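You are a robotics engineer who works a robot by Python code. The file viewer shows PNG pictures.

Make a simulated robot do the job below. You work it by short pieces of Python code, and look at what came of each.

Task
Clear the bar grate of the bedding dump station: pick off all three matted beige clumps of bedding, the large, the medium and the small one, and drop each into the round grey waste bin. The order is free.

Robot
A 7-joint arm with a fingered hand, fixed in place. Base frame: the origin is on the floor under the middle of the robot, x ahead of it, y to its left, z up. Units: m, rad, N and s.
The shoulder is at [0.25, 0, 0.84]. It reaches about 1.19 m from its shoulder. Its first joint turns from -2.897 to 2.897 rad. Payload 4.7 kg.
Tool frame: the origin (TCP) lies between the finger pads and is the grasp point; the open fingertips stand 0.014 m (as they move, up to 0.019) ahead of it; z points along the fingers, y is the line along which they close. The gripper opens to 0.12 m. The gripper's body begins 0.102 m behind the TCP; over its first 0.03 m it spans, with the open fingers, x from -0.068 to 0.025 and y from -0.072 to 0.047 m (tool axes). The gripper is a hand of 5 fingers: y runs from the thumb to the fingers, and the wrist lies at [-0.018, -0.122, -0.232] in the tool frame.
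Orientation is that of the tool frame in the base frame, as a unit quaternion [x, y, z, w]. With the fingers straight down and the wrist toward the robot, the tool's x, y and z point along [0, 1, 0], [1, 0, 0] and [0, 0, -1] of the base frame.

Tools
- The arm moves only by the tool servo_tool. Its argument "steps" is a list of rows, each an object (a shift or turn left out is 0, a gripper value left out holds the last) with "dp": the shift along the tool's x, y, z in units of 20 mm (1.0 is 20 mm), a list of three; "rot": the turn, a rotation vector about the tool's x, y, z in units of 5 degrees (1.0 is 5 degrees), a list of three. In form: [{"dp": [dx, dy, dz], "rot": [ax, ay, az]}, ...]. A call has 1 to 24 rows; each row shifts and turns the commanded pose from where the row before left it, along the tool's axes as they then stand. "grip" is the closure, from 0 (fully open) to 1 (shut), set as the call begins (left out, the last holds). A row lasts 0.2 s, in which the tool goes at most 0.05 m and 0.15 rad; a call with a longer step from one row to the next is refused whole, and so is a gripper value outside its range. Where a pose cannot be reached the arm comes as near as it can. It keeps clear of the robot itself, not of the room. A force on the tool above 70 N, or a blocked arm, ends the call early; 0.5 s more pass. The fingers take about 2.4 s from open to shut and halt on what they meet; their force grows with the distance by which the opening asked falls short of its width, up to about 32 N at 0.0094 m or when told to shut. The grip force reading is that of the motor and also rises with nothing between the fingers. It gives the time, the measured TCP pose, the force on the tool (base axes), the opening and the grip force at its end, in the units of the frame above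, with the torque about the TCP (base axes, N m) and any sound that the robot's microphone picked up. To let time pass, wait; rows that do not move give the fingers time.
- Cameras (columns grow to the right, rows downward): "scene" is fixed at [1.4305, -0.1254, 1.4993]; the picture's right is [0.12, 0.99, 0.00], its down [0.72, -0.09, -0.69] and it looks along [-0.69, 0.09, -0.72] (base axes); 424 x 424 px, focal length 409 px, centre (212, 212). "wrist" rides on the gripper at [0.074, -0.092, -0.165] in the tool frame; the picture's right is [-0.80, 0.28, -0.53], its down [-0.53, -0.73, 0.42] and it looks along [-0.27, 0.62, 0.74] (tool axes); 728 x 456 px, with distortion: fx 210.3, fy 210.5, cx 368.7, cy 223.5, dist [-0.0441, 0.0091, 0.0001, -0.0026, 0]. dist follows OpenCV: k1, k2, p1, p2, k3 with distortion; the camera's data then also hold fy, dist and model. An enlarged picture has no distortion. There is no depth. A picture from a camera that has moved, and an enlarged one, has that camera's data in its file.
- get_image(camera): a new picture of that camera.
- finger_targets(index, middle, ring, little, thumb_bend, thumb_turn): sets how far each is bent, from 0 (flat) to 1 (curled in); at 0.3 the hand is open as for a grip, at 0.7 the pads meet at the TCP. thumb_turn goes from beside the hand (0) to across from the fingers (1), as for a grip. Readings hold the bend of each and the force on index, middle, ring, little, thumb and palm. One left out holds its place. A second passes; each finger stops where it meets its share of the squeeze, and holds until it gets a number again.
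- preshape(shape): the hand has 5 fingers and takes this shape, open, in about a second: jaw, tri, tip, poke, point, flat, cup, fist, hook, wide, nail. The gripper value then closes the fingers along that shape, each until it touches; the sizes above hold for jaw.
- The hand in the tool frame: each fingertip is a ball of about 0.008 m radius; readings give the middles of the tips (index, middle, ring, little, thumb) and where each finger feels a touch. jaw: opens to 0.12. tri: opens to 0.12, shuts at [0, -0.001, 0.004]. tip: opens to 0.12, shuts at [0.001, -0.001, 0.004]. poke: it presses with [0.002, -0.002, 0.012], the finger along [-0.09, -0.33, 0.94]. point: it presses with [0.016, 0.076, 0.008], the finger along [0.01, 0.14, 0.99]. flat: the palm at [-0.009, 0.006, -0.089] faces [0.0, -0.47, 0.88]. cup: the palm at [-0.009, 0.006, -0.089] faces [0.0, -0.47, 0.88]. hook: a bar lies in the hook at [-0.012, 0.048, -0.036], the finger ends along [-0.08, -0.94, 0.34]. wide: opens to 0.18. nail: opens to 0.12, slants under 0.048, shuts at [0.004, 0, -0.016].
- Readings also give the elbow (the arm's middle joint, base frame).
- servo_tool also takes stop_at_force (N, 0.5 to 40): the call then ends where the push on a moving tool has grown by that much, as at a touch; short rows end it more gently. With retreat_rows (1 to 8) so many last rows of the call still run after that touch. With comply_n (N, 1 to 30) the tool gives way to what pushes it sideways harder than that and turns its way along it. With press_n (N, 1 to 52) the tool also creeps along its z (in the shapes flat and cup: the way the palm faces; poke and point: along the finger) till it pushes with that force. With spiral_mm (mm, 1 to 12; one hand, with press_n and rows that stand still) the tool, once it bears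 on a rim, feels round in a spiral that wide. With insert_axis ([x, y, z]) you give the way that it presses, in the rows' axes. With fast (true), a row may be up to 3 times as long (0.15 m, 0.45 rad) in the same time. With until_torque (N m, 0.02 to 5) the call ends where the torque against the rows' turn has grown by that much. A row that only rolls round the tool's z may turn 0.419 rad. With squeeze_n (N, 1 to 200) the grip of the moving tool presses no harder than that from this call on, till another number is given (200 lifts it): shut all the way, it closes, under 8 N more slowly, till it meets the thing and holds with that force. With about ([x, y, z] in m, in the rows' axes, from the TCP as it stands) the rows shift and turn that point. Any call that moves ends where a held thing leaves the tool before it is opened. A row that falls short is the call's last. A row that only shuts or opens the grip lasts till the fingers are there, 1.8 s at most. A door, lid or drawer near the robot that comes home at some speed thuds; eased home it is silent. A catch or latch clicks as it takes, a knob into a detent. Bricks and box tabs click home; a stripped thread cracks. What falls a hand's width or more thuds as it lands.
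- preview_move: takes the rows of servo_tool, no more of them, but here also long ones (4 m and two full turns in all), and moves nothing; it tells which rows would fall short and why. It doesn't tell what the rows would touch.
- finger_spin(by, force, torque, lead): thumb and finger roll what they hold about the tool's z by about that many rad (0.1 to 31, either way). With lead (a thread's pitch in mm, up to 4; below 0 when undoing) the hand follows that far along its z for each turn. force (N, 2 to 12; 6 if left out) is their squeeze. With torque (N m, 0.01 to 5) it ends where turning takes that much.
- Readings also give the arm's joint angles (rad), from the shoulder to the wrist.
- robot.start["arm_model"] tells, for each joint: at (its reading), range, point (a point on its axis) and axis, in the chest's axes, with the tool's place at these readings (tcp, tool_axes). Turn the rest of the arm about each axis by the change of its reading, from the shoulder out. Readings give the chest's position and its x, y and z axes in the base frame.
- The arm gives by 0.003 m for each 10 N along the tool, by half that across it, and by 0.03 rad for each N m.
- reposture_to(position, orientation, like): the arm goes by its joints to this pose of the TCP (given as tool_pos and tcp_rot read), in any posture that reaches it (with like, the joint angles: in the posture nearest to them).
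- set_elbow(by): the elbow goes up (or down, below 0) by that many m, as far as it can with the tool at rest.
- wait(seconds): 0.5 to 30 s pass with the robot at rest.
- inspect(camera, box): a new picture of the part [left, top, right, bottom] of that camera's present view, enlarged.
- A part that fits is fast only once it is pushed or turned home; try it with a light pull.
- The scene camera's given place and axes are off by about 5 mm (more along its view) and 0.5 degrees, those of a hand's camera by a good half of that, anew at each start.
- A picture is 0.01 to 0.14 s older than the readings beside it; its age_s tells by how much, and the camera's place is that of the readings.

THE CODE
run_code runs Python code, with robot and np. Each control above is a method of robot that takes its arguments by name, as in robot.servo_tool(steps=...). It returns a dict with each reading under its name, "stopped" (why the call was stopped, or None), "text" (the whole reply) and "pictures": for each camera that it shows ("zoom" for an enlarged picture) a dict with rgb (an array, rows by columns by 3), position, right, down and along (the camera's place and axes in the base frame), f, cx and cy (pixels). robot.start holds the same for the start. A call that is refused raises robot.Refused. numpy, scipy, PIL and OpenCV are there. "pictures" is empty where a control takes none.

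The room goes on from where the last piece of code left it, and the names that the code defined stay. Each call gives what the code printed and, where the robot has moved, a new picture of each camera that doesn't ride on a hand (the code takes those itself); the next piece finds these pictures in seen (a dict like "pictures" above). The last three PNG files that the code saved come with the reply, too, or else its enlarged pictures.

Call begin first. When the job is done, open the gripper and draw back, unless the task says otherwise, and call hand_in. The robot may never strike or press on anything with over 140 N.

Request:
begin()

```text
The code runs in /workdir/runs/start0.
clock: 0.0
tool_pos: [0.4857, -0.1128, 1.0465]
tcp_rot: [0.707, 0.707, 0.0, 0.0]
wrist_force: [0.1, 0.8, -0.3]
ft_torque: [0.01, -0.04, -0.01]
opening: 0.1195
grasp_force: 0.1
shape: jaw
bend: [0.3, 0.3, 0.3, 0.3, 0.3, 0.97]
finger forces: [0.0, 0.1, 0.0, 0.0, 0.0, 0.1]
fingertips: [[0.0074, 0.0675, 0.0032], [-0.013, 0.0679, 0.0048], [-0.0327, 0.0694, 0.0001], [-0.0498, 0.0668, -0.0218], [-0.0011, -0.0699, 0.0032]]
joint angles: [0.857, -0.791, 0.257, 2.119, 0.52, 1.154, -0.972]
elbow: [0.0798, 0.1971, 1.24]
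chest position: [0.2513, -0.0008, 0.8403]
chest axes: [[1.0, -0.0002, -0.0001], [0.0002, 1.0, 0.0], [0.0001, 0.0, 1.0]]
at 0 s; pictures: scene
```

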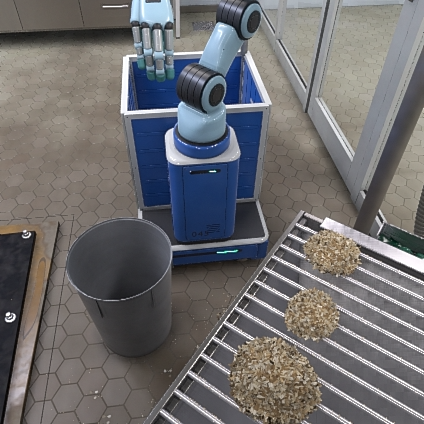

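```python
import json
from PIL import Image
print({k:v for k,v in robot.start.items() if k not in ('pictures','text')})
s=robot.start['pictures']['scene']
print({k:v for k,v in s.items() if k!='rgb'})
w=robot.get_image(camera='wrist')
print({k:v for k,v in w['pictures']['wrist'].items() if k!='rgb'})
Image.fromarray(w['pictures']['wrist']['rgb']).save('w.png')
z=robot.inspect(camera='scene',box=[200,200,424,424])
print({k:v for k,v in z['pictures']['zoom'].items() if k!='rgb'}, z['pictures']['zoom']['rgb'].shape)
Image.fromarray(z['pictures']['zoom']['rgb']).save('z.png')
Image.fromarray(s['rgb']).resize((1060,1060),Image.LANCZOS).save('s.png')
```

```text
{'stopped': None, 'clock': 0.0, 'tool_pos': [0.4857, -0.1128, 1.0465], 'tcp_rot': [0.707, 0.707, 0.0, 0.0], 'wrist_force': [0.1, 0.8, -0.3], 'ft_torque': [0.01, -0.04, -0.01], 'opening': 0.1195, 'grasp_force': 0.1, 'shape': 'jaw', 'bend': [0.3, 0.3, 0.3, 0.3, 0.3, 0.97], 'finger forces': [0.0, 0.1, 0.0, 0.0, 0.0, 0.1], 'fingertips': [[0.0074, 0.0675, 0.0032], [-0.013, 0.0679, 0.0048], [-0.0327, 0.0694, 0.0001], [-0.0498, 0.0668, -0.0218], [-0.0011, -0.0699, 0.0032]], 'joint angles': [0.857, -0.791, 0.257, 2.119, 0.52, 1.154, -0.972], 'elbow': [0.0798, 0.1971, 1.24], 'chest position': [0.2513, -0.0008, 0.8403], 'chest axes': [[1.0, -0.0002, -0.0001], [0.0002, 1.0, 0.0], [0.0001, 0.0, 1.0]], 'arm_model': {'at': [0.85678, -0.79116, 0.25621, 2.11935, 0.52063, 1.15366, -0.9725], 'range': [[-2.86234, 2.86234], [-1.46608, 2.05949], [-0.45379, 1.65806], [0.03491, 2.56563], [-2.86234, 2.86234], [-2.00713, 2.00713], [-3.00197, 3.00197]], 'point': [[0.0, 0.0, -0.1599], [-0.0001, 0.0, 0.0001], [-0.1136, 0.131, 0.1715], [-0.1711, 0.1973, 0.4029], [-0.0801, 0.0923, 0.4435], [0.1124, -0.1299, 0.4395], [0.1546, -0.1299, 0.3836]], 'axis':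 [[0.0001, 0.0, -1.0], [0.7557, 0.6549, 0.0001], [0.7557, 0.6549, 0.0001], [0.7557, 0.6549, 0.0001], [0.6548, -0.7556, -0.0136], [0.66, 0.563, 0.4974], [0.6019, -0.0001, -0.7985]], 'slides': [False, False, False, False, False, False, False], 'tcp': [0.2349, -0.1121, 0.2073], 'tool_axes': [[0.0003, 1.0, 0.0], [1.0, -0.0003, 0.0001], [0.0001, 0.0, -1.0]]}}
{'position': array([ 1.4305, -0.1254,  1.4993]), 'right': array([0.1233, 0.9924, 0.    ]), 'down': array([ 0.7172, -0.0891, -0.6912]), 'along': array([-0.6859,  0.0852, -0.7227]), 'f': 408.7, 'cx': 212.0, 'cy': 212.0, 'age_s': 0.082}
{'position': array([ 0.3925, -0.0388,  1.2113]), 'right': array([ 0.2791, -0.8043,  0.5246]), 'down': array([-0.7339, -0.531 , -0.4235]), 'along': array([ 0.6193, -0.2668, -0.7384]), 'f': 210.3, 'cx': 368.7, 'cy': 223.5, 'fy': 210.5, 'dist': array([-0.0441,  0.0091,  0.0001, -0.0026,  0.    ]), 'model': 'radial', 'age_s': 0.049}
{'position': array([ 1.4305, -0.1254,  1.4993]), 'right': array([0.1233, 0.9924, 0.    ]), 'down': array([ 0.7172, -0.0891, -0.6912]), 'along': array([-0.6859,  0.0852, -0.7227]), 'f': 773.6, 'cx': 22.7, 'cy': 22.7, 'age_s': 0.082} (424, 424, 3)
at 0 s; pictures: w.png, z.png, s.png
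```

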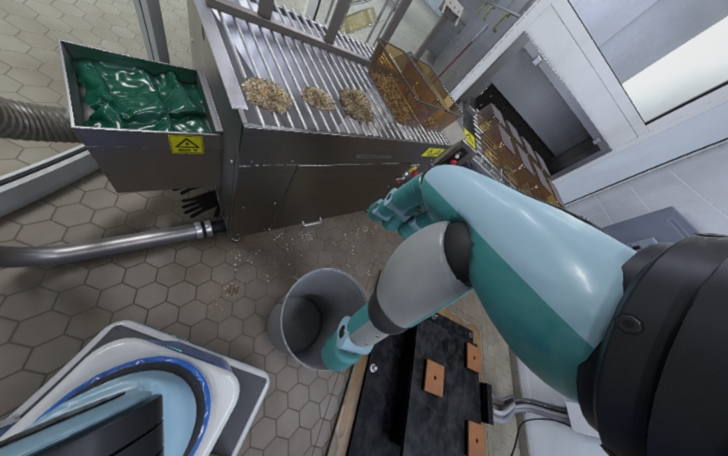

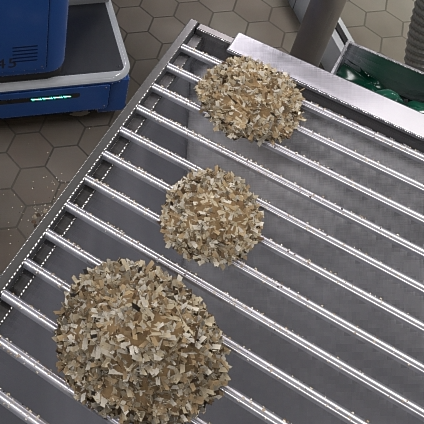

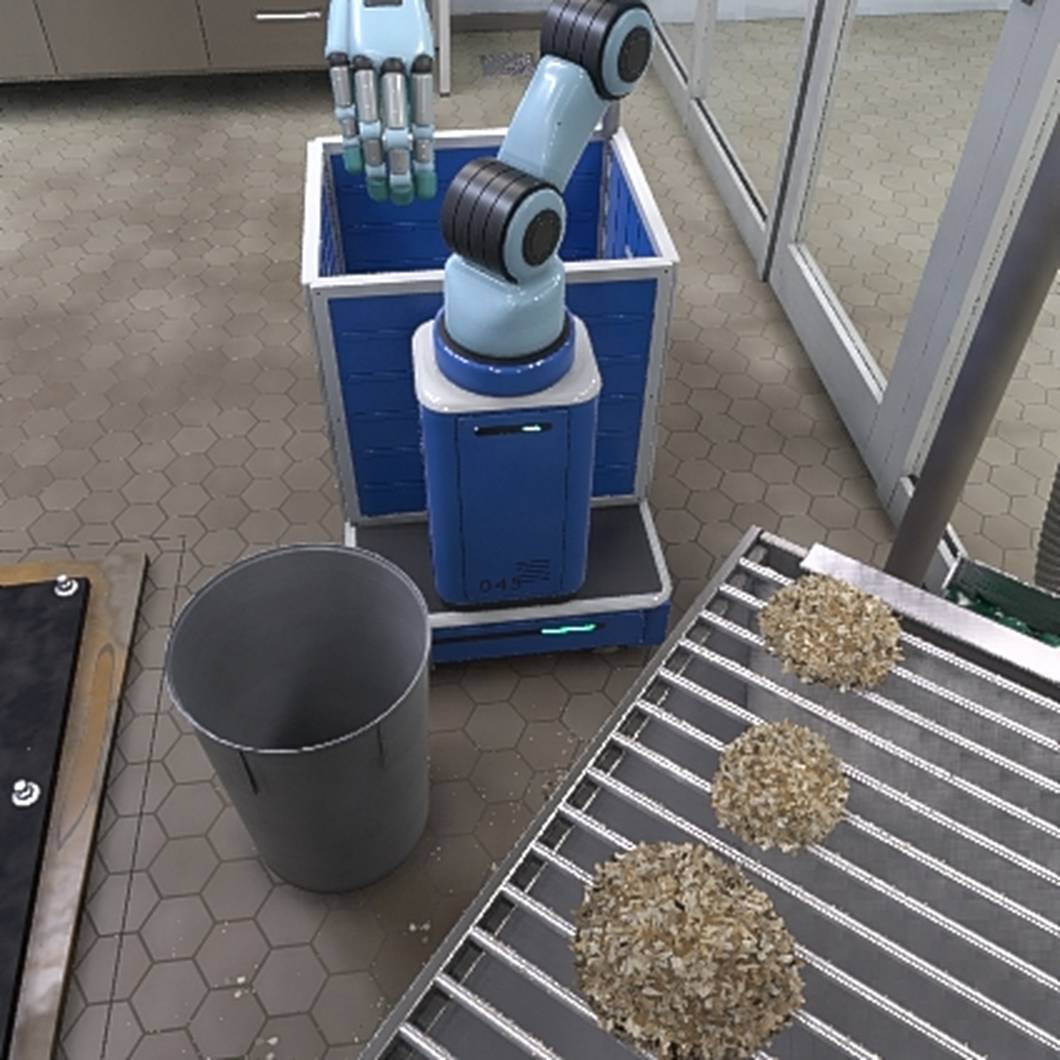

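```python
import cv2
from scipy.spatial.transform import Rotation as R
def ray(c,u,v):
    if 'dist' in c and c.get('dist') is not None:
        K=np.array([[c['f'],0,c['cx']],[0,c.get('fy',c['f']),c['cy']],[0,0,1]])
        x,y=cv2.undistortPoints(np.array([[[u,v]]],float),K,np.array(c['dist'],float))[0,0]
    else:
        x=(u-c['cx'])/c['f']; y=(v-c['cy'])/c['f']
    d=x*np.array(c['right'])+y*np.array(c['down'])+np.array(c['along'])
    return np.array(c['position']),d/np.linalg.norm(d)
def proj(c,P):
    P=np.atleast_2d(P)-c['position']
    X=np.stack([P@c['right'],P@c['down'],P@c['along']],1)
    K=np.array([[c['f'],0,c['cx']],[0,c.get('fy',c['f']),c['cy']],[0,0,1]])
    D=np.array(c['dist'],float) if c.get('dist') is not None else np.zeros(5)
    return cv2.projectPoints(X,np.zeros(3),np.zeros(3),K,D)[0][:,0]
def tri(*rs):
    A=np.zeros((3,3));b=np.zeros(3)
    for o,d in rs:
        M=np.eye(3)-np.outer(d,d);A+=M;b+=M@o
    p=np.linalg.solve(A,b)
    return p,[float(np.linalg.norm((np.eye(3)-np.outer(d,d))@(p-o))) for o,d in rs]
def onz(c,u,v,z):
    o,d=ray(c,u,v);return o+d*(z-o[2])/d[2]
np.set_printoptions(precision=4,suppress=True)
W0=w['pictures']['wrist'];S0=s
for n,a,b in [('m',(332,253),(267,95)),('s',(312,314),(318,97)),('l',(275,381),(357,105))]:
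    print(n,tri(ray(S0,*a),ray(W0,*b)))
print('corner',tri(ray(S0,302,211),ray(W0,243,126)))
z1=robot.inspect(camera='wrist',box=[220,40,400,160])['pictures']['zoom']
print({k:v for k,v in z1.items() if k!='rgb'},z1['rgb'].shape)
Image.fromarray(z1['rgb']).save('z1.png')
z2=robot.inspect(camera='wrist',box=[240,250,420,390])['pictures']['zoom']
Image.fromarray(z2['rgb']).save('z2.png')
z3=robot.inspect(camera='wrist',box=[150,0,520,230])['pictures']['zoom']
Image.fromarray(z3['rgb']).save('z3.png')
```

```text
m (array([0.9162, 0.2096, 0.7994]), [0.00918404517758229, 0.009184045177582255])
s (array([1.0582, 0.1217, 0.8038]), [0.008992929952451684, 0.008992929952451665])
l (array([1.1761, 0.0181, 0.8073]), [0.005198393866021262, 0.005198393866021315])
corner (array([0.7787, 0.1824, 0.7923]), [0.00897293191932677, 0.00897293191932677])
{'position': array([ 0.3925, -0.0388,  1.2113]), 'right': array([ 0.2791, -0.8043,  0.5246]), 'down': array([-0.7339, -0.531 , -0.4235]), 'along': array([ 0.6193, -0.2668, -0.7384]), 'f': 750.4, 'cx': 580.3, 'cy': 681.1, 'age_s': 0.049} (453, 728, 3)
at 0 s; pictures: z1.png, z2.png, z3.png
```

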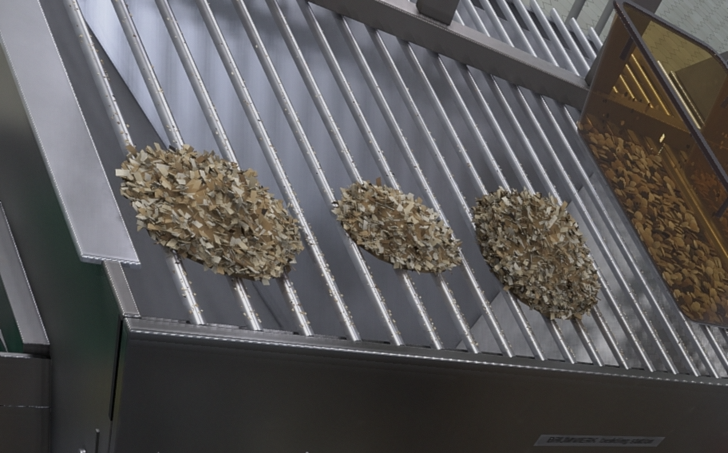

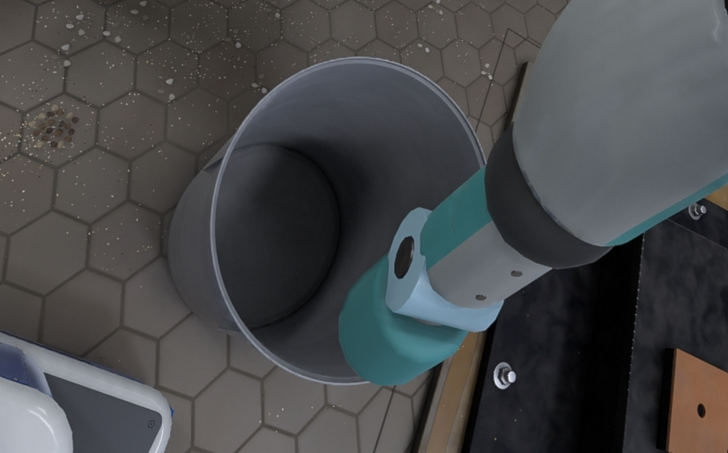

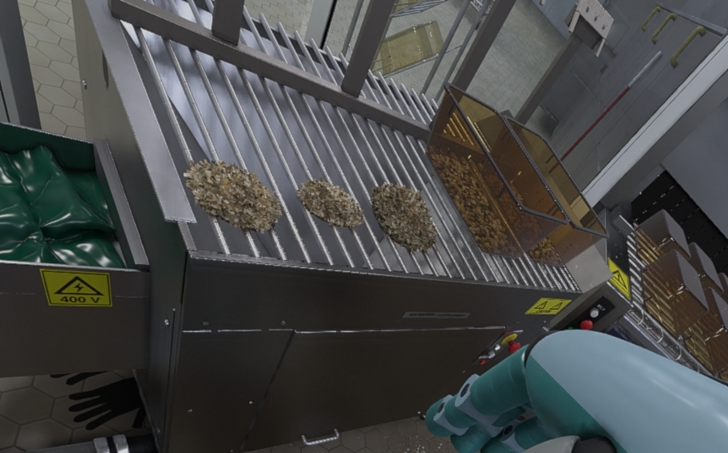

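```python
Image.fromarray(W0['rgb']).resize((1456,912),Image.LANCZOS).save('a.png')
z=robot.inspect(camera='scene',box=[40,190,200,370])['pictures']['zoom']; ZB=z
print({k:v for k,v in z.items() if k!='rgb'},z['rgb'].shape)
Image.fromarray(z['rgb']).resize((z['rgb'].shape[1]*2,z['rgb'].shape[0]*2),Image.LANCZOS).save('b.png')
print({k:v for k,v in z2.items() if k!='rgb'})
```

```text
{'position': array([ 1.4305, -0.1254,  1.4993]), 'right': array([0.1233, 0.9924, 0.    ]), 'down': array([ 0.7172, -0.0891, -0.6912]), 'along': array([-0.6859,  0.0852, -0.7227]), 'f': 962.7, 'cx': 428.7, 'cy': 51.8, 'age_s': 0.082} (424, 424, 3)
{'position': array([ 0.3925, -0.0388,  1.2113]), 'right': array([ 0.2791, -0.8043,  0.5246]), 'down': array([-0.7339, -0.531 , -0.4235]), 'along': array([ 0.6193, -0.2668, -0.7384]), 'f': 655.3, 'cx': 487.6, 'cy': -82.6, 'age_s': 0.049}
at 0 s; pictures: a.png, b.png
```

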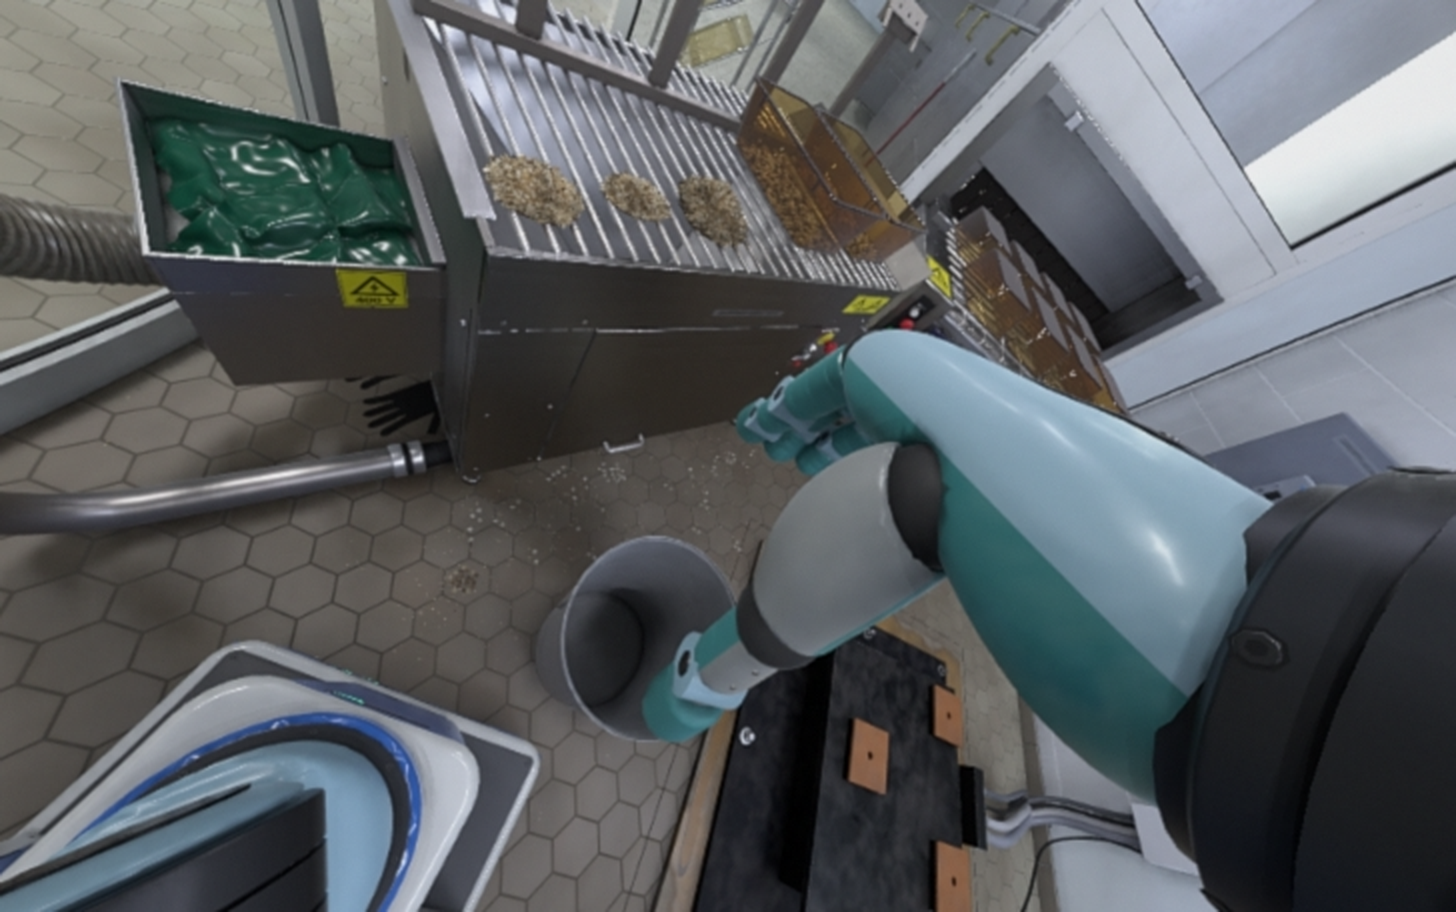

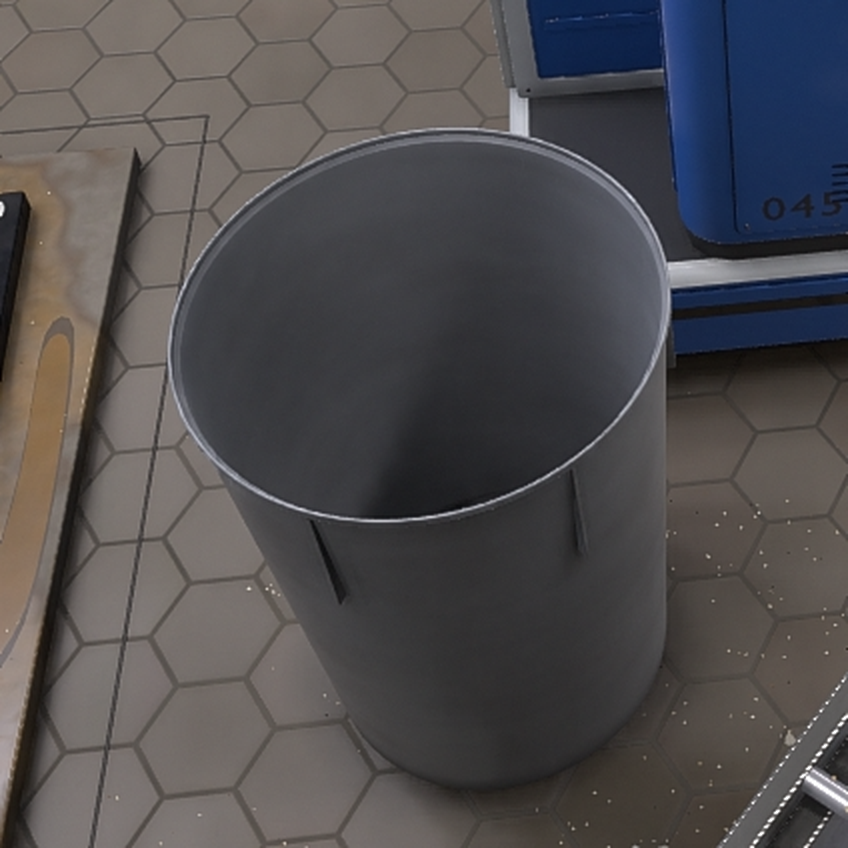

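```python
from scipy.optimize import least_squares
ps=np.array([(170,355),(200,255),(300,168),(450,129),(560,150),(640,215),(670,295),(640,392),(570,465),(470,510),(380,521),(280,503),(205,450)])/2
pw=np.array([(213,220),(228,150),(280,85),(355,58),(420,78),(470,130),(222,285),(260,350),(330,382)])
def res(p):
    out=[]
    for c,pp in ((ZB,ps),(z2,pw)):
        for u,v in pp:
            q=onz(c,u,v,p[2]); out.append(np.hypot(q[0]-p[0],q[1]-p[1])-p[3])
    return out
f=least_squares(res,[0.7,-0.3,0.4,0.15]);print(f.x,np.std(f.fun))
BIN=f.x
# grate corner & edges
for u,v in [(302,211),(144,424),(424,275)]: print(onz(S0,u,v,0.79))
for u,v in [(123,318),(728,385),(310,0),(585,95),(450,20)]: print(onz(z1,u,v,0.79))
for u,v in [(585,130),(690,320)]: print('cage',onz(z1,u,v,0.79))
print(tri(ray(z1,123,318),ray(S0,302,211)))
print(robot.preview_move(steps=[{'dp':[0,10,0]}])['text'])
```

```text
[ 0.5782 -0.3183  0.4342  0.1722] 0.005838528790948177
[0.7807 0.1736 0.79  ]
[ 1.2111 -0.2081  0.79  ]
[0.9931 0.376  0.79  ]
[0.7897 0.1984 0.79  ]
[ 1.2601 -0.2329  0.79  ]
[1.3119 0.3529 0.79  ]
[1.6369 0.1101 0.79  ]
[1.5163 0.2757 0.79  ]
cage [1.5449 0.0786 0.79  ]
cage [ 1.3247 -0.1574  0.79  ]
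(array([0.7807, 0.1829, 0.7955]), [0.01077517333254559, 0.01077517333254546])
every row is in reach
fingertips at the last pose, as now bent (base frame): [[0.753, -0.105, 1.043], [0.753, -0.125, 1.042], [0.754, -0.145, 1.047], [0.752, -0.163, 1.069], [0.616, -0.112, 1.044]]
at 0 s; pictures: scene
```

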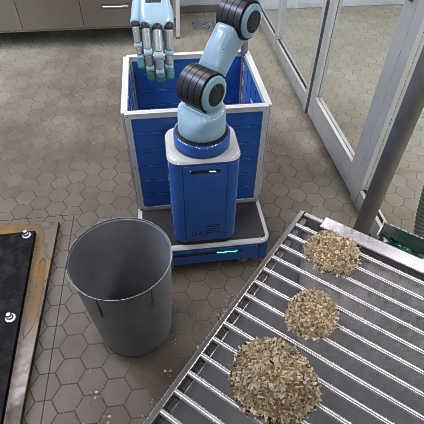

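```python
st={'p':np.array(robot.start['tool_pos']),'R':R.from_quat(robot.start['tcp_rot'])}
def upd(r):
    st['p']=np.array(r['tool_pos']);st['R']=R.from_quat(r['tcp_rot']);st['r']=r;return r
def rows_to(p,Rt,step=0.03,ang=0.1,p0=None,R0=None):
    p0=st['p'] if p0 is None else p0;R0=st['R'] if R0 is None else R0
    p=np.array(p,float);rv=(R0.inv()*Rt).as_rotvec()
    n=max(1,int(np.ceil(max(np.linalg.norm(p-p0)/step,np.linalg.norm(rv)/ang))))
    rows=[]
    for i in range(n):
        Ri=R0*R.from_rotvec(rv*i/n)
        rows.append({'dp':(Ri.inv().apply((p-p0)/n)/0.02).tolist(),'rot':(rv/n/np.radians(5)).tolist()})
    return rows
def show(r):
    print('t',r['clock'],'p',r['tool_pos'],'q',r['tcp_rot'],'F',r['wrist_force'],'open',r['opening'],'gf',r['grasp_force'],'stop',r['stopped'])
def move(p,Rt=None,step=0.03,ang=0.1,**kw):
    Rt=st['R'] if Rt is None else Rt
    rows=rows_to(p,Rt,step,ang)
    for i in range(0,len(rows),24):
        r=upd(robot.servo_tool(steps=rows[i:i+24],**kw))
        if r['stopped']: break
    show(r);return r
def down(yaw):
    # tool y (thumb->fingers) points at heading yaw (deg)
    a=np.radians(yaw);y=np.array([np.cos(a),np.sin(a),0]);z=np.array([0,0,-1.]);x=np.cross(y,z)
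    return R.from_matrix(np.stack([x,y,z],1))
def wpic(name=None,scale=2):
    c=robot.get_image(camera='wrist')['pictures']['wrist']
    if name: Image.fromarray(c['rgb']).resize((728*scale,456*scale),Image.LANCZOS).save(name)
    return c
def zoom(cam,box,name=None,scale=1):
    c=robot.inspect(camera=cam,box=box)['pictures']['zoom']
    if name: Image.fromarray(c['rgb']).resize((c['rgb'].shape[1]*scale,c['rgb'].shape[0]*scale),Image.LANCZOS).save(name)
    return c
r=move([0.85,0.05,1.04],down(0));print(r['text'])
W1=wpic('a.png')
```

```text
t 3.4 p [0.8508, 0.0504, 1.0391] q [0.707, 0.707, -0.002, 0.0] F [0.1, 0.6, 0.2] open 0.1196 gf 0.1 stop None
clock: 3.4
tool_pos: [0.8508, 0.0504, 1.0391]
tcp_rot: [0.707, 0.707, -0.002, 0.0]
wrist_force: [0.1, 0.6, 0.2]
ft_torque: [-0.02, 0.0, 0.03]
opening: 0.1196
grasp_force: 0.1
shape: jaw
bend: [0.3, 0.3, 0.3, 0.3, 0.3, 0.97]
finger forces: [0.0, 0.0, 0.0, 0.1, 0.0, 0.0]
fingertips: [[0.0074, 0.0675, 0.0032], [-0.013, 0.0679, 0.0048], [-0.0327, 0.0694, 0.0001], [-0.0498, 0.0668, -0.0218], [-0.0011, -0.0699, 0.0032]]
joint angles: [-0.068, -0.141, 0.302, 1.606, -0.063, 0.735, 0.101]
elbow: [0.2938, 0.0049, 1.3142]
joints allow a turn about the tool's z of: [2.269, -2.269]
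chest position: [0.2513, -0.0008, 0.8403]
chest axes: [[1.0, 0.0, -0.0001], [0.0, 1.0, 0.0], [0.0001, 0.0, 1.0]]
at 3 s; pictures: scene, a.png
```

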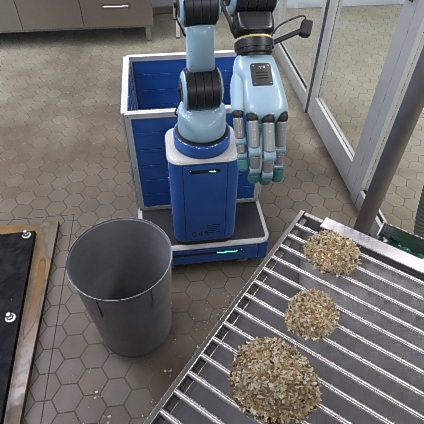

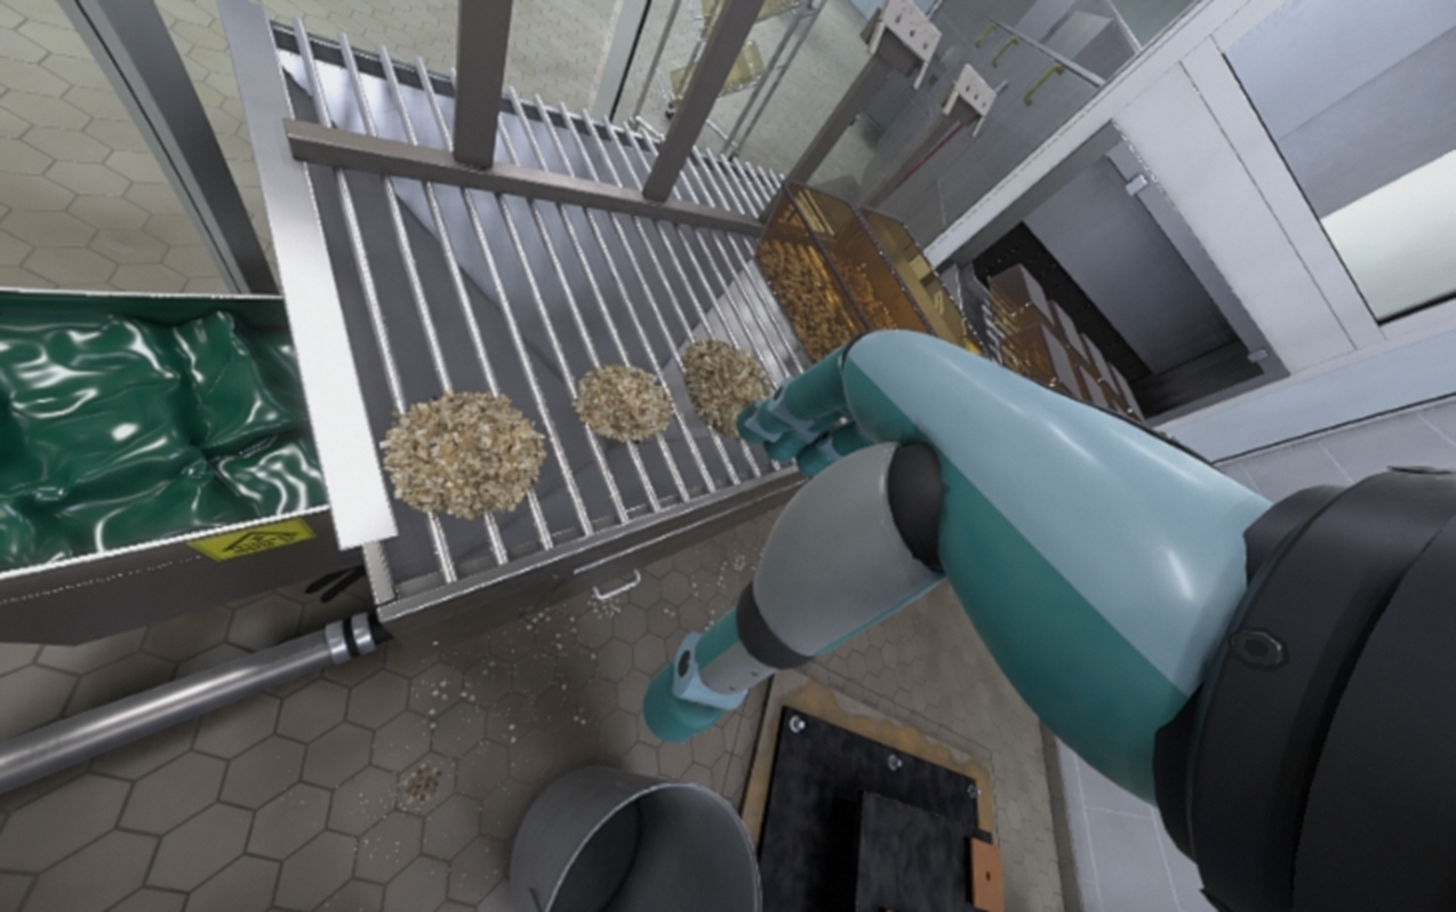

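```python
A1=zoom('wrist',[160,130,400,290],'a.png')
move([0.90,0.0,1.04],down(0))
W2=wpic(); A2=zoom('wrist',[130,130,370,290],'b.png')
move([0.95,-0.05,1.04],down(0))
W3=wpic('c.png'); A3=zoom('wrist',[100,130,360,300])
```

```text
t 4.5 p [0.8946, -0.0008, 1.0416] q [0.707, 0.707, 0.0, -0.001] F [-0.1, 0.0, 0.2] open 0.1196 gf 0.0 stop None
t 5.5 p [0.9532, -0.05, 1.04] q [0.706, 0.708, 0.002, 0.001] F [0.5, 0.1, 0.8] open 0.1196 gf 0.0 stop None
at 6 s; pictures: scene, a.png, b.png, c.png
```

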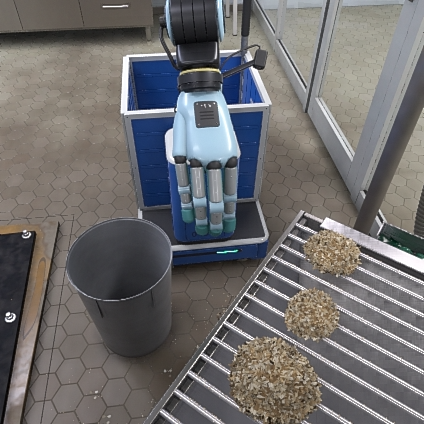

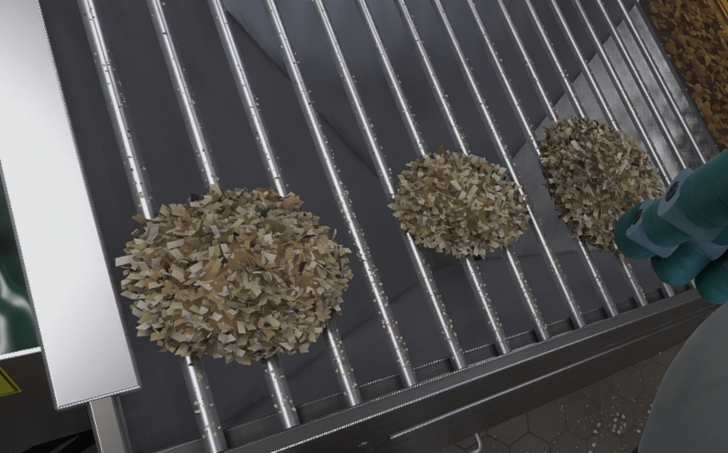

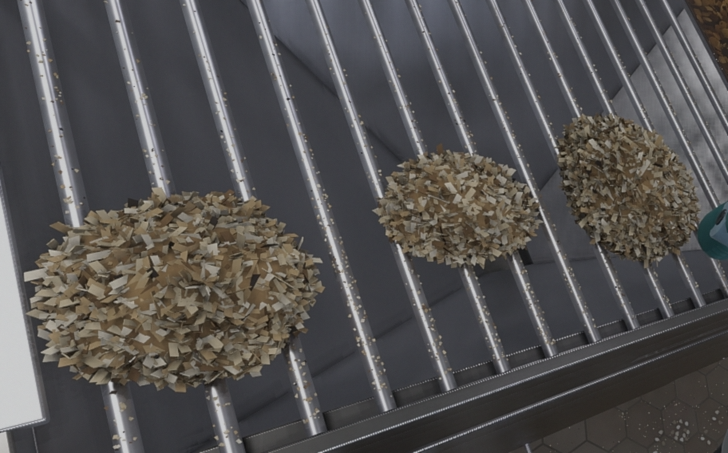

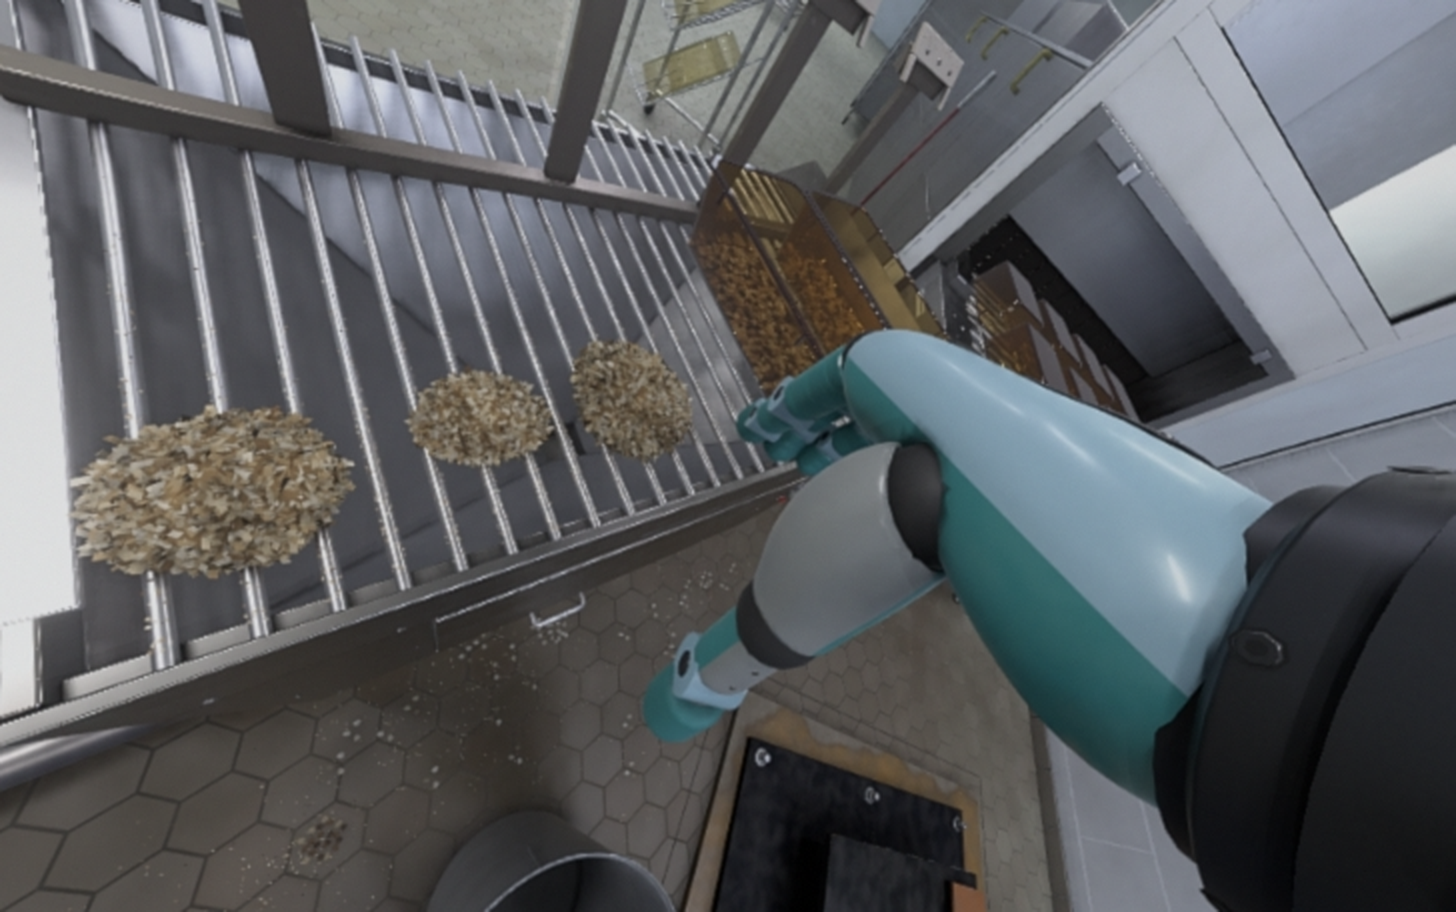

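```python
def ortho(c,z,x0,x1,y0,y1,res=0.001):
    # image: rows = -x (far is up), cols = -y (left is +y)
    xs=np.arange(x1,x0,-res);ys=np.arange(y1,y0,-res)
    X,Y=np.meshgrid(xs,ys,indexing='ij')
    P=np.stack([X,Y,np.broadcast_to(z,X.shape)],-1)-c['position']
    d=P@c['along'];u=P@c['right']/d;v=P@c['down']/d
    if c.get('dist') is not None:
        k1,k2,p1,p2,k3=c['dist'];r2=u*u+v*v;g=1+k1*r2+k2*r2*r2
        u,v=u*g+2*p1*u*v+p2*(r2+2*u*u),v*g+p1*(r2+2*v*v)+2*p2*u*v
    return cv2.remap(c['rgb'],(u*c['f']+c['cx']).astype('f4'),(v*c.get('fy',c['f'])+c['cy']).astype('f4'),cv2.INTER_LINEAR)
def sweep(cs,box,zs,sig=3,res=0.001):
    sc=[]
    for z in zs:
        ims=[cv2.cvtColor(ortho(c,z,*box,res),cv2.COLOR_RGB2GRAY).astype('f4') for c in cs]
        ims=[i-cv2.GaussianBlur(i,(0,0),3) for i in ims]
        g=lambda a:cv2.GaussianBlur(a,(0,0),sig)
        t=0;n=0
        for i in range(len(ims)):
            for j in range(i+1,len(ims)):
                t=t+g(ims[i]*ims[j])/np.sqrt(g(ims[i]**2)*g(ims[j]**2)+1);n+=1
        sc.append(t/n)
    sc=np.array(sc);return zs[sc.argmax(0)],sc.max(0)
box=(0.76,1.32,-0.14,0.34)
zs=np.arange(0.76,0.88,0.001)
H,Q=sweep([A1,A2],box,zs)
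H2,Q2=sweep([A2,A3],box,zs)
def hv(H,Q,lo=0.77,hi=0.86,q=0.5):
    im=cv2.applyColorMap(np.clip((H-lo)/(hi-lo)*255,0,255).astype('u1'),cv2.COLORMAP_TURBO)[...,::-1].copy();im[Q<q]=0;return im
Image.fromarray(np.hstack([hv(H,Q),hv(H2,Q2)])).save('a.png')
Image.fromarray(np.hstack([ortho(A2,0.80,*box),ortho(A3,0.80,*box),ortho(S0,0.80,*box)])).save('b.png')
print(np.median(Q),np.median(Q2))
```

```text
0.5041822 0.58532155
at 6 s; pictures: a.png, b.png
```

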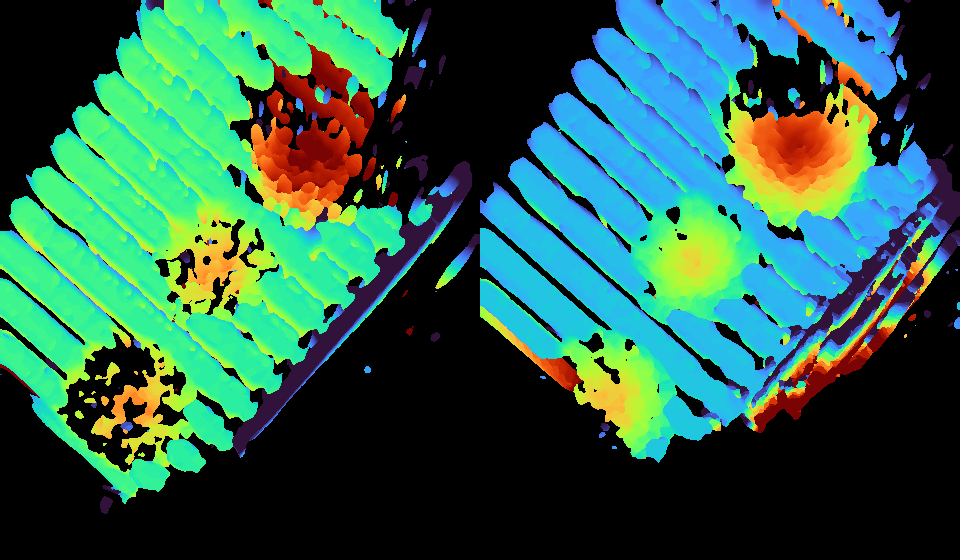

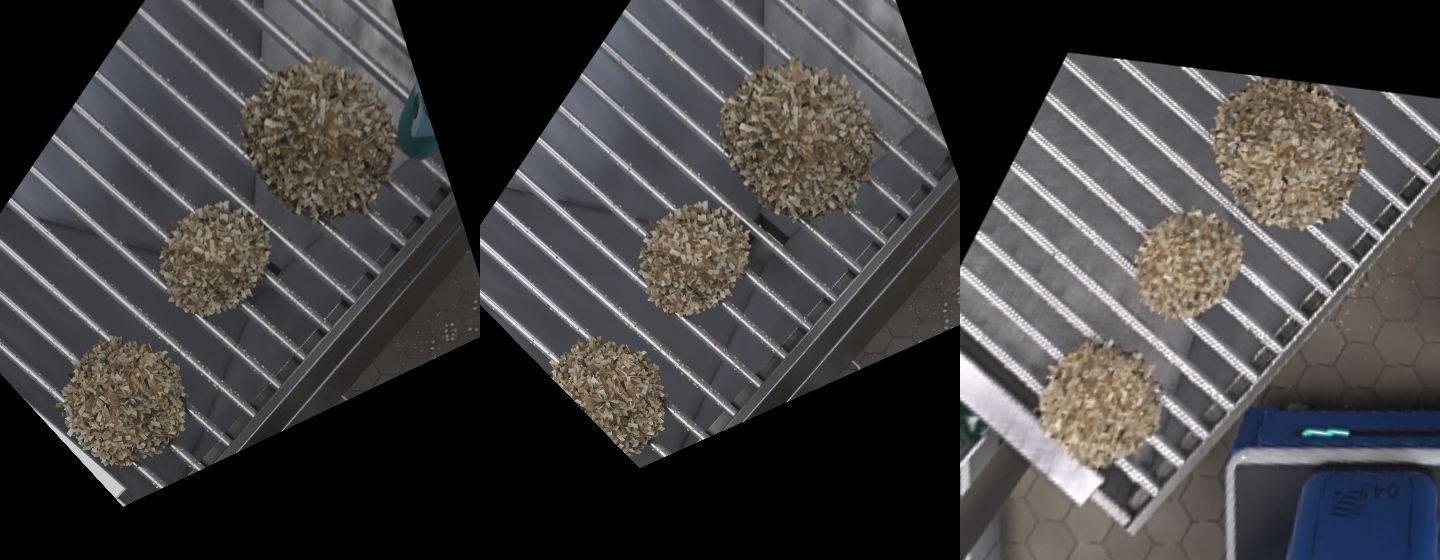

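```python
CAM=np.array([0.074,-0.092,-0.165])
def tilt(yaw,t): # fingers swing forward (toward heading) by t deg
    return down(yaw)*R.from_rotvec([-np.radians(t),0,0])
Rt=tilt(25,30);print(Rt.as_matrix())
cam=np.array([0.75,-0.21,0.86]);p=cam-Rt.apply(CAM);print(p)
E0=np.array([0.78,0.18]);En=np.array([-0.664,-0.748])
for q in [(0.028,0.086,0.013),(-0.068,0.086,0.013),(0,-0.079,0.013)]:
    P=p+Rt.apply(q);print(P,(P[:2]-E0)@En)
p1=np.array([p[0],p[1],1.04])
rows=rows_to(p1,Rt,0.06,0.2)+rows_to(p,Rt,0.06,0.2,p1,Rt)
print(robot.preview_move(steps=rows)['text'])
```

```text
[[-0.4226  0.7849  0.4532]
 [ 0.9063  0.366   0.2113]
 [-0.      0.5    -0.866 ]]
[ 0.9283 -0.2085  0.7631]
[ 0.9898 -0.1489  0.7948] 0.10672442549918852
[ 1.0304 -0.2359  0.7948] 0.14486519659431712
[ 0.8721 -0.2347  0.7123] 0.24901237158149286
every row is in reach
fingertips at the last pose, as now bent (base frame): [[0.981, -0.176, 0.793], [0.99, -0.194, 0.792], [0.997, -0.213, 0.797], [0.993, -0.234, 0.815], [0.876, -0.232, 0.726]]
at 6 s; pictures: scene
```

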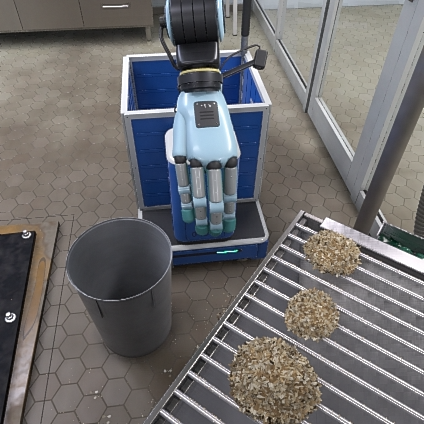

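```python
move(p1,Rt);move(p,Rt)
upd(robot.wait(seconds=0.5));show(st['r'])
W4=wpic('a.png')
print(proj(W4,[[0.916,0.213,0.81],[1.06,0.122,0.81],[1.175,0.018,0.82]]))
```

```text
t 7.5 p [0.9302, -0.2074, 1.0395] q [0.521, 0.813, 0.218, 0.143] F [0.1, 0.6, 0.2] open 0.1196 gf 0.2 stop None
t 10.1 p [0.924, -0.2091, 0.7633] q [0.518, 0.815, 0.219, 0.137] F [0.1, -0.2, 0.3] open 0.1196 gf 0.1 stop None
t 10.6 p [0.9246, -0.2079, 0.7629] q [0.519, 0.816, 0.216, 0.137] F [0.0, 0.5, -0.5] open 0.1196 gf 0.1 stop None
[[122.124   -6.9902]
 [268.1909  89.014 ]
 [343.3751 134.405 ]]
at 11 s; pictures: scene, a.png
```

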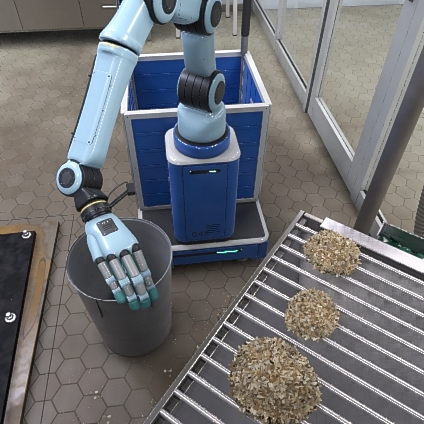

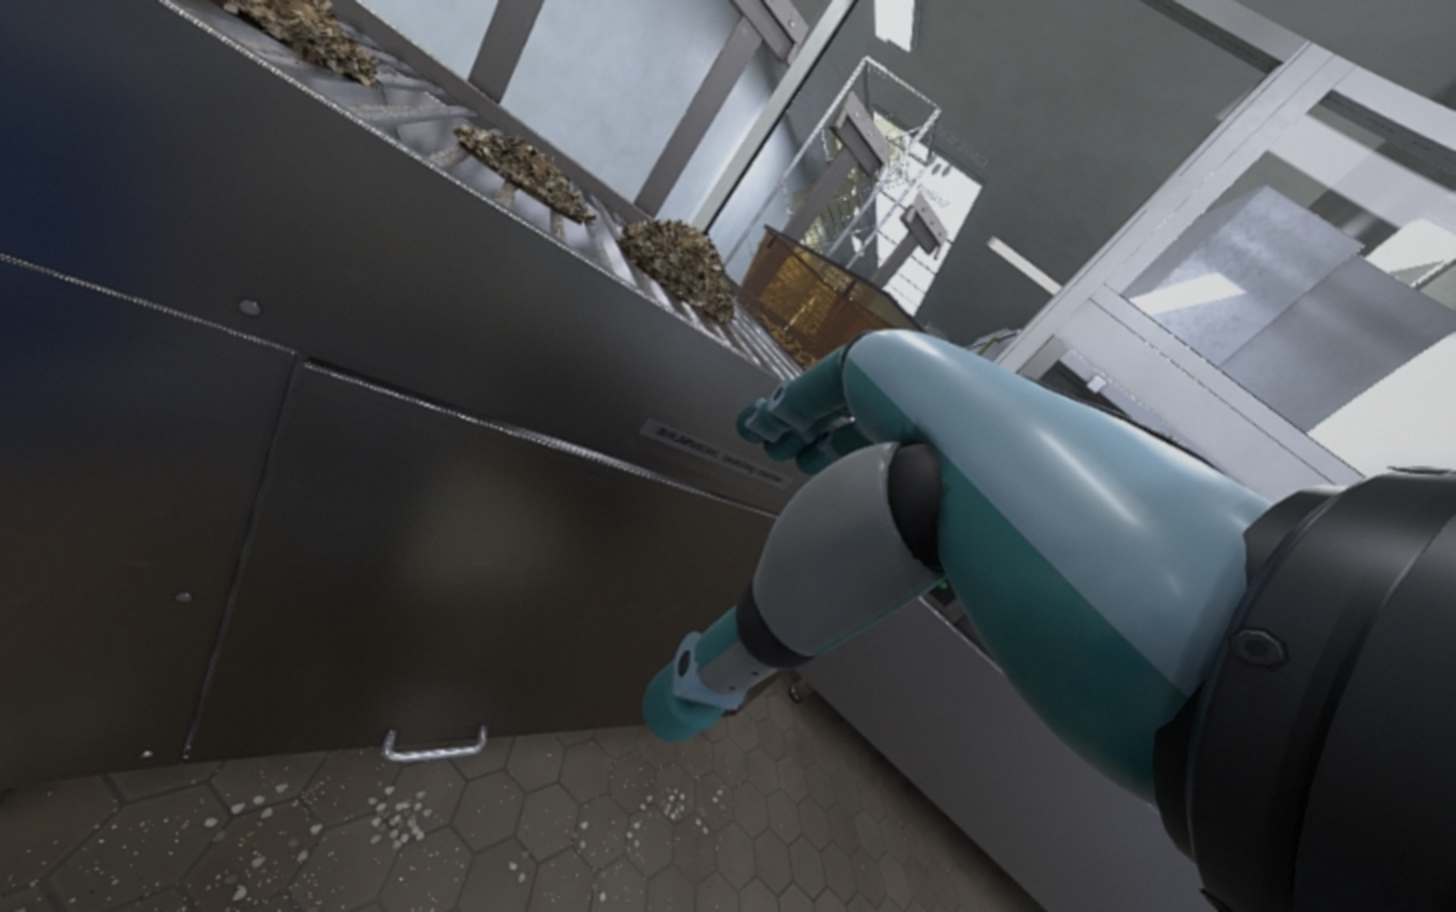

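```python
def side(c,ctr,hw=0.11,z0=0.76,z1=0.89,res=0.00025):
    ctr=np.array(ctr);d=ctr[:2]-c['position'][:2];d/=np.linalg.norm(d);rt=np.array([d[1],-d[0]])
    ss=np.arange(-hw,hw,res);zz=np.arange(z1,z0,-res)
    Z,Sx=np.meshgrid(zz,ss,indexing='ij')
    P=np.stack([ctr[0]+Sx*rt[0],ctr[1]+Sx*rt[1],Z],-1)
    uv=proj(c,P.reshape(-1,3)).reshape(*Z.shape,2).astype('f4')
    im=cv2.remap(c['rgb'],uv[...,0],uv[...,1],cv2.INTER_CUBIC)
    im=(255*(im/255.)**0.75).astype('u1')
    for z in np.arange(z0,z1,0.01):
        y=int((z1-z)/res);cv2.line(im,(0,y),(15,y),(255,255,0),1);cv2.putText(im,'%.2f'%z,(18,y+4),0,0.4,(255,255,0))
    for s_ in np.arange(-0.1,0.101,0.01):
        x=int((s_+hw)/res);cv2.line(im,(x,0),(x,20 if abs(s_)<1e-6 else 8),(255,255,0),1)
    return im
B1=zoom('wrist',[205,45,325,125]);B2=zoom('wrist',[285,90,405,175])
Image.fromarray(side(B1,[1.06,0.122])).save('a.png')
Image.fromarray(side(B2,[1.175,0.018])).save('b.png')
```

```text
at 11 s; pictures: a.png, b.png
```

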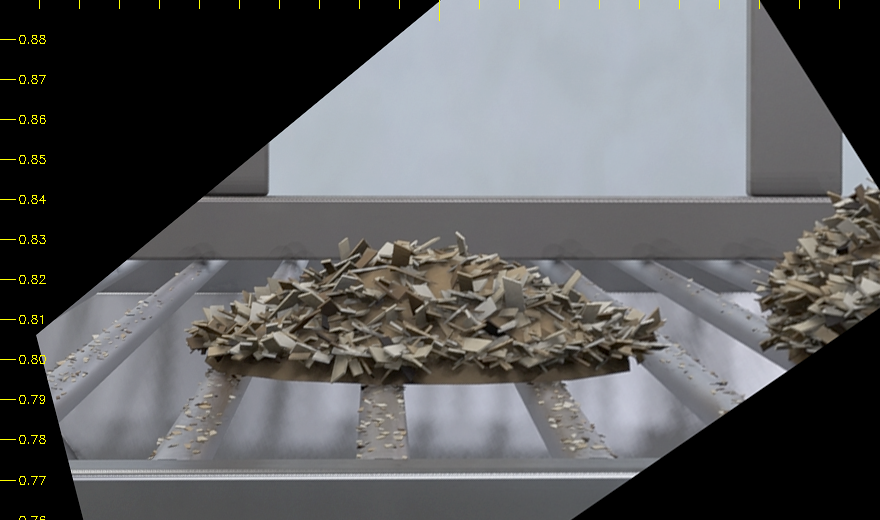

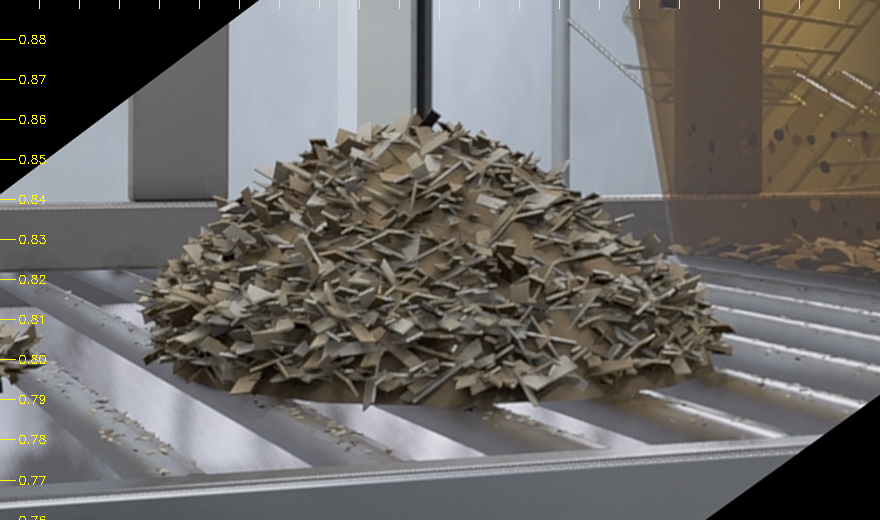

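```python
Rt=tilt(42,33)
cam=np.array([0.66,-0.13,0.86]);p=cam-Rt.apply(CAM);print(p)
for q in [(0.028,0.086,0.013),(-0.068,0.086,0.013),(0,-0.079,0.013)]:
    P=p+Rt.apply(q);print(P,(P[:2]-E0)@En)
move(p,Rt,step=0.02);upd(robot.wait(seconds=0.8));show(st['r'])
W5=wpic('c.png',1)
u,v=proj(W5,[0.916,0.213,0.81])[0];print(u,v)
B3=zoom('wrist',[int(u-65),max(0,int(v-45)),int(u+65),int(v+45)])
Image.fromarray(side(B3,[0.916,0.213])).save('a.png')
```

```text
[ 0.8336 -0.0732  0.7717]
[0.8738 0.0006 0.8077] 0.0719508439109424
[ 0.938  -0.0708  0.8077] 0.08266152616708407
[ 0.7897 -0.1128  0.7178] 0.21261932106876588
t 12.9 p [0.8323, -0.074, 0.7725] q [0.39, 0.875, 0.263, 0.115] F [0.4, 0.3, -0.8] open 0.1196 gf 0.0 stop None
t 13.7 p [0.8323, -0.0738, 0.7721] q [0.388, 0.876, 0.264, 0.113] F [-0.3, -0.7, 0.6] open 0.1196 gf 0.0 stop None
303.3681585460603 132.44301669014126
at 14 s; pictures: scene, c.png, a.png
```

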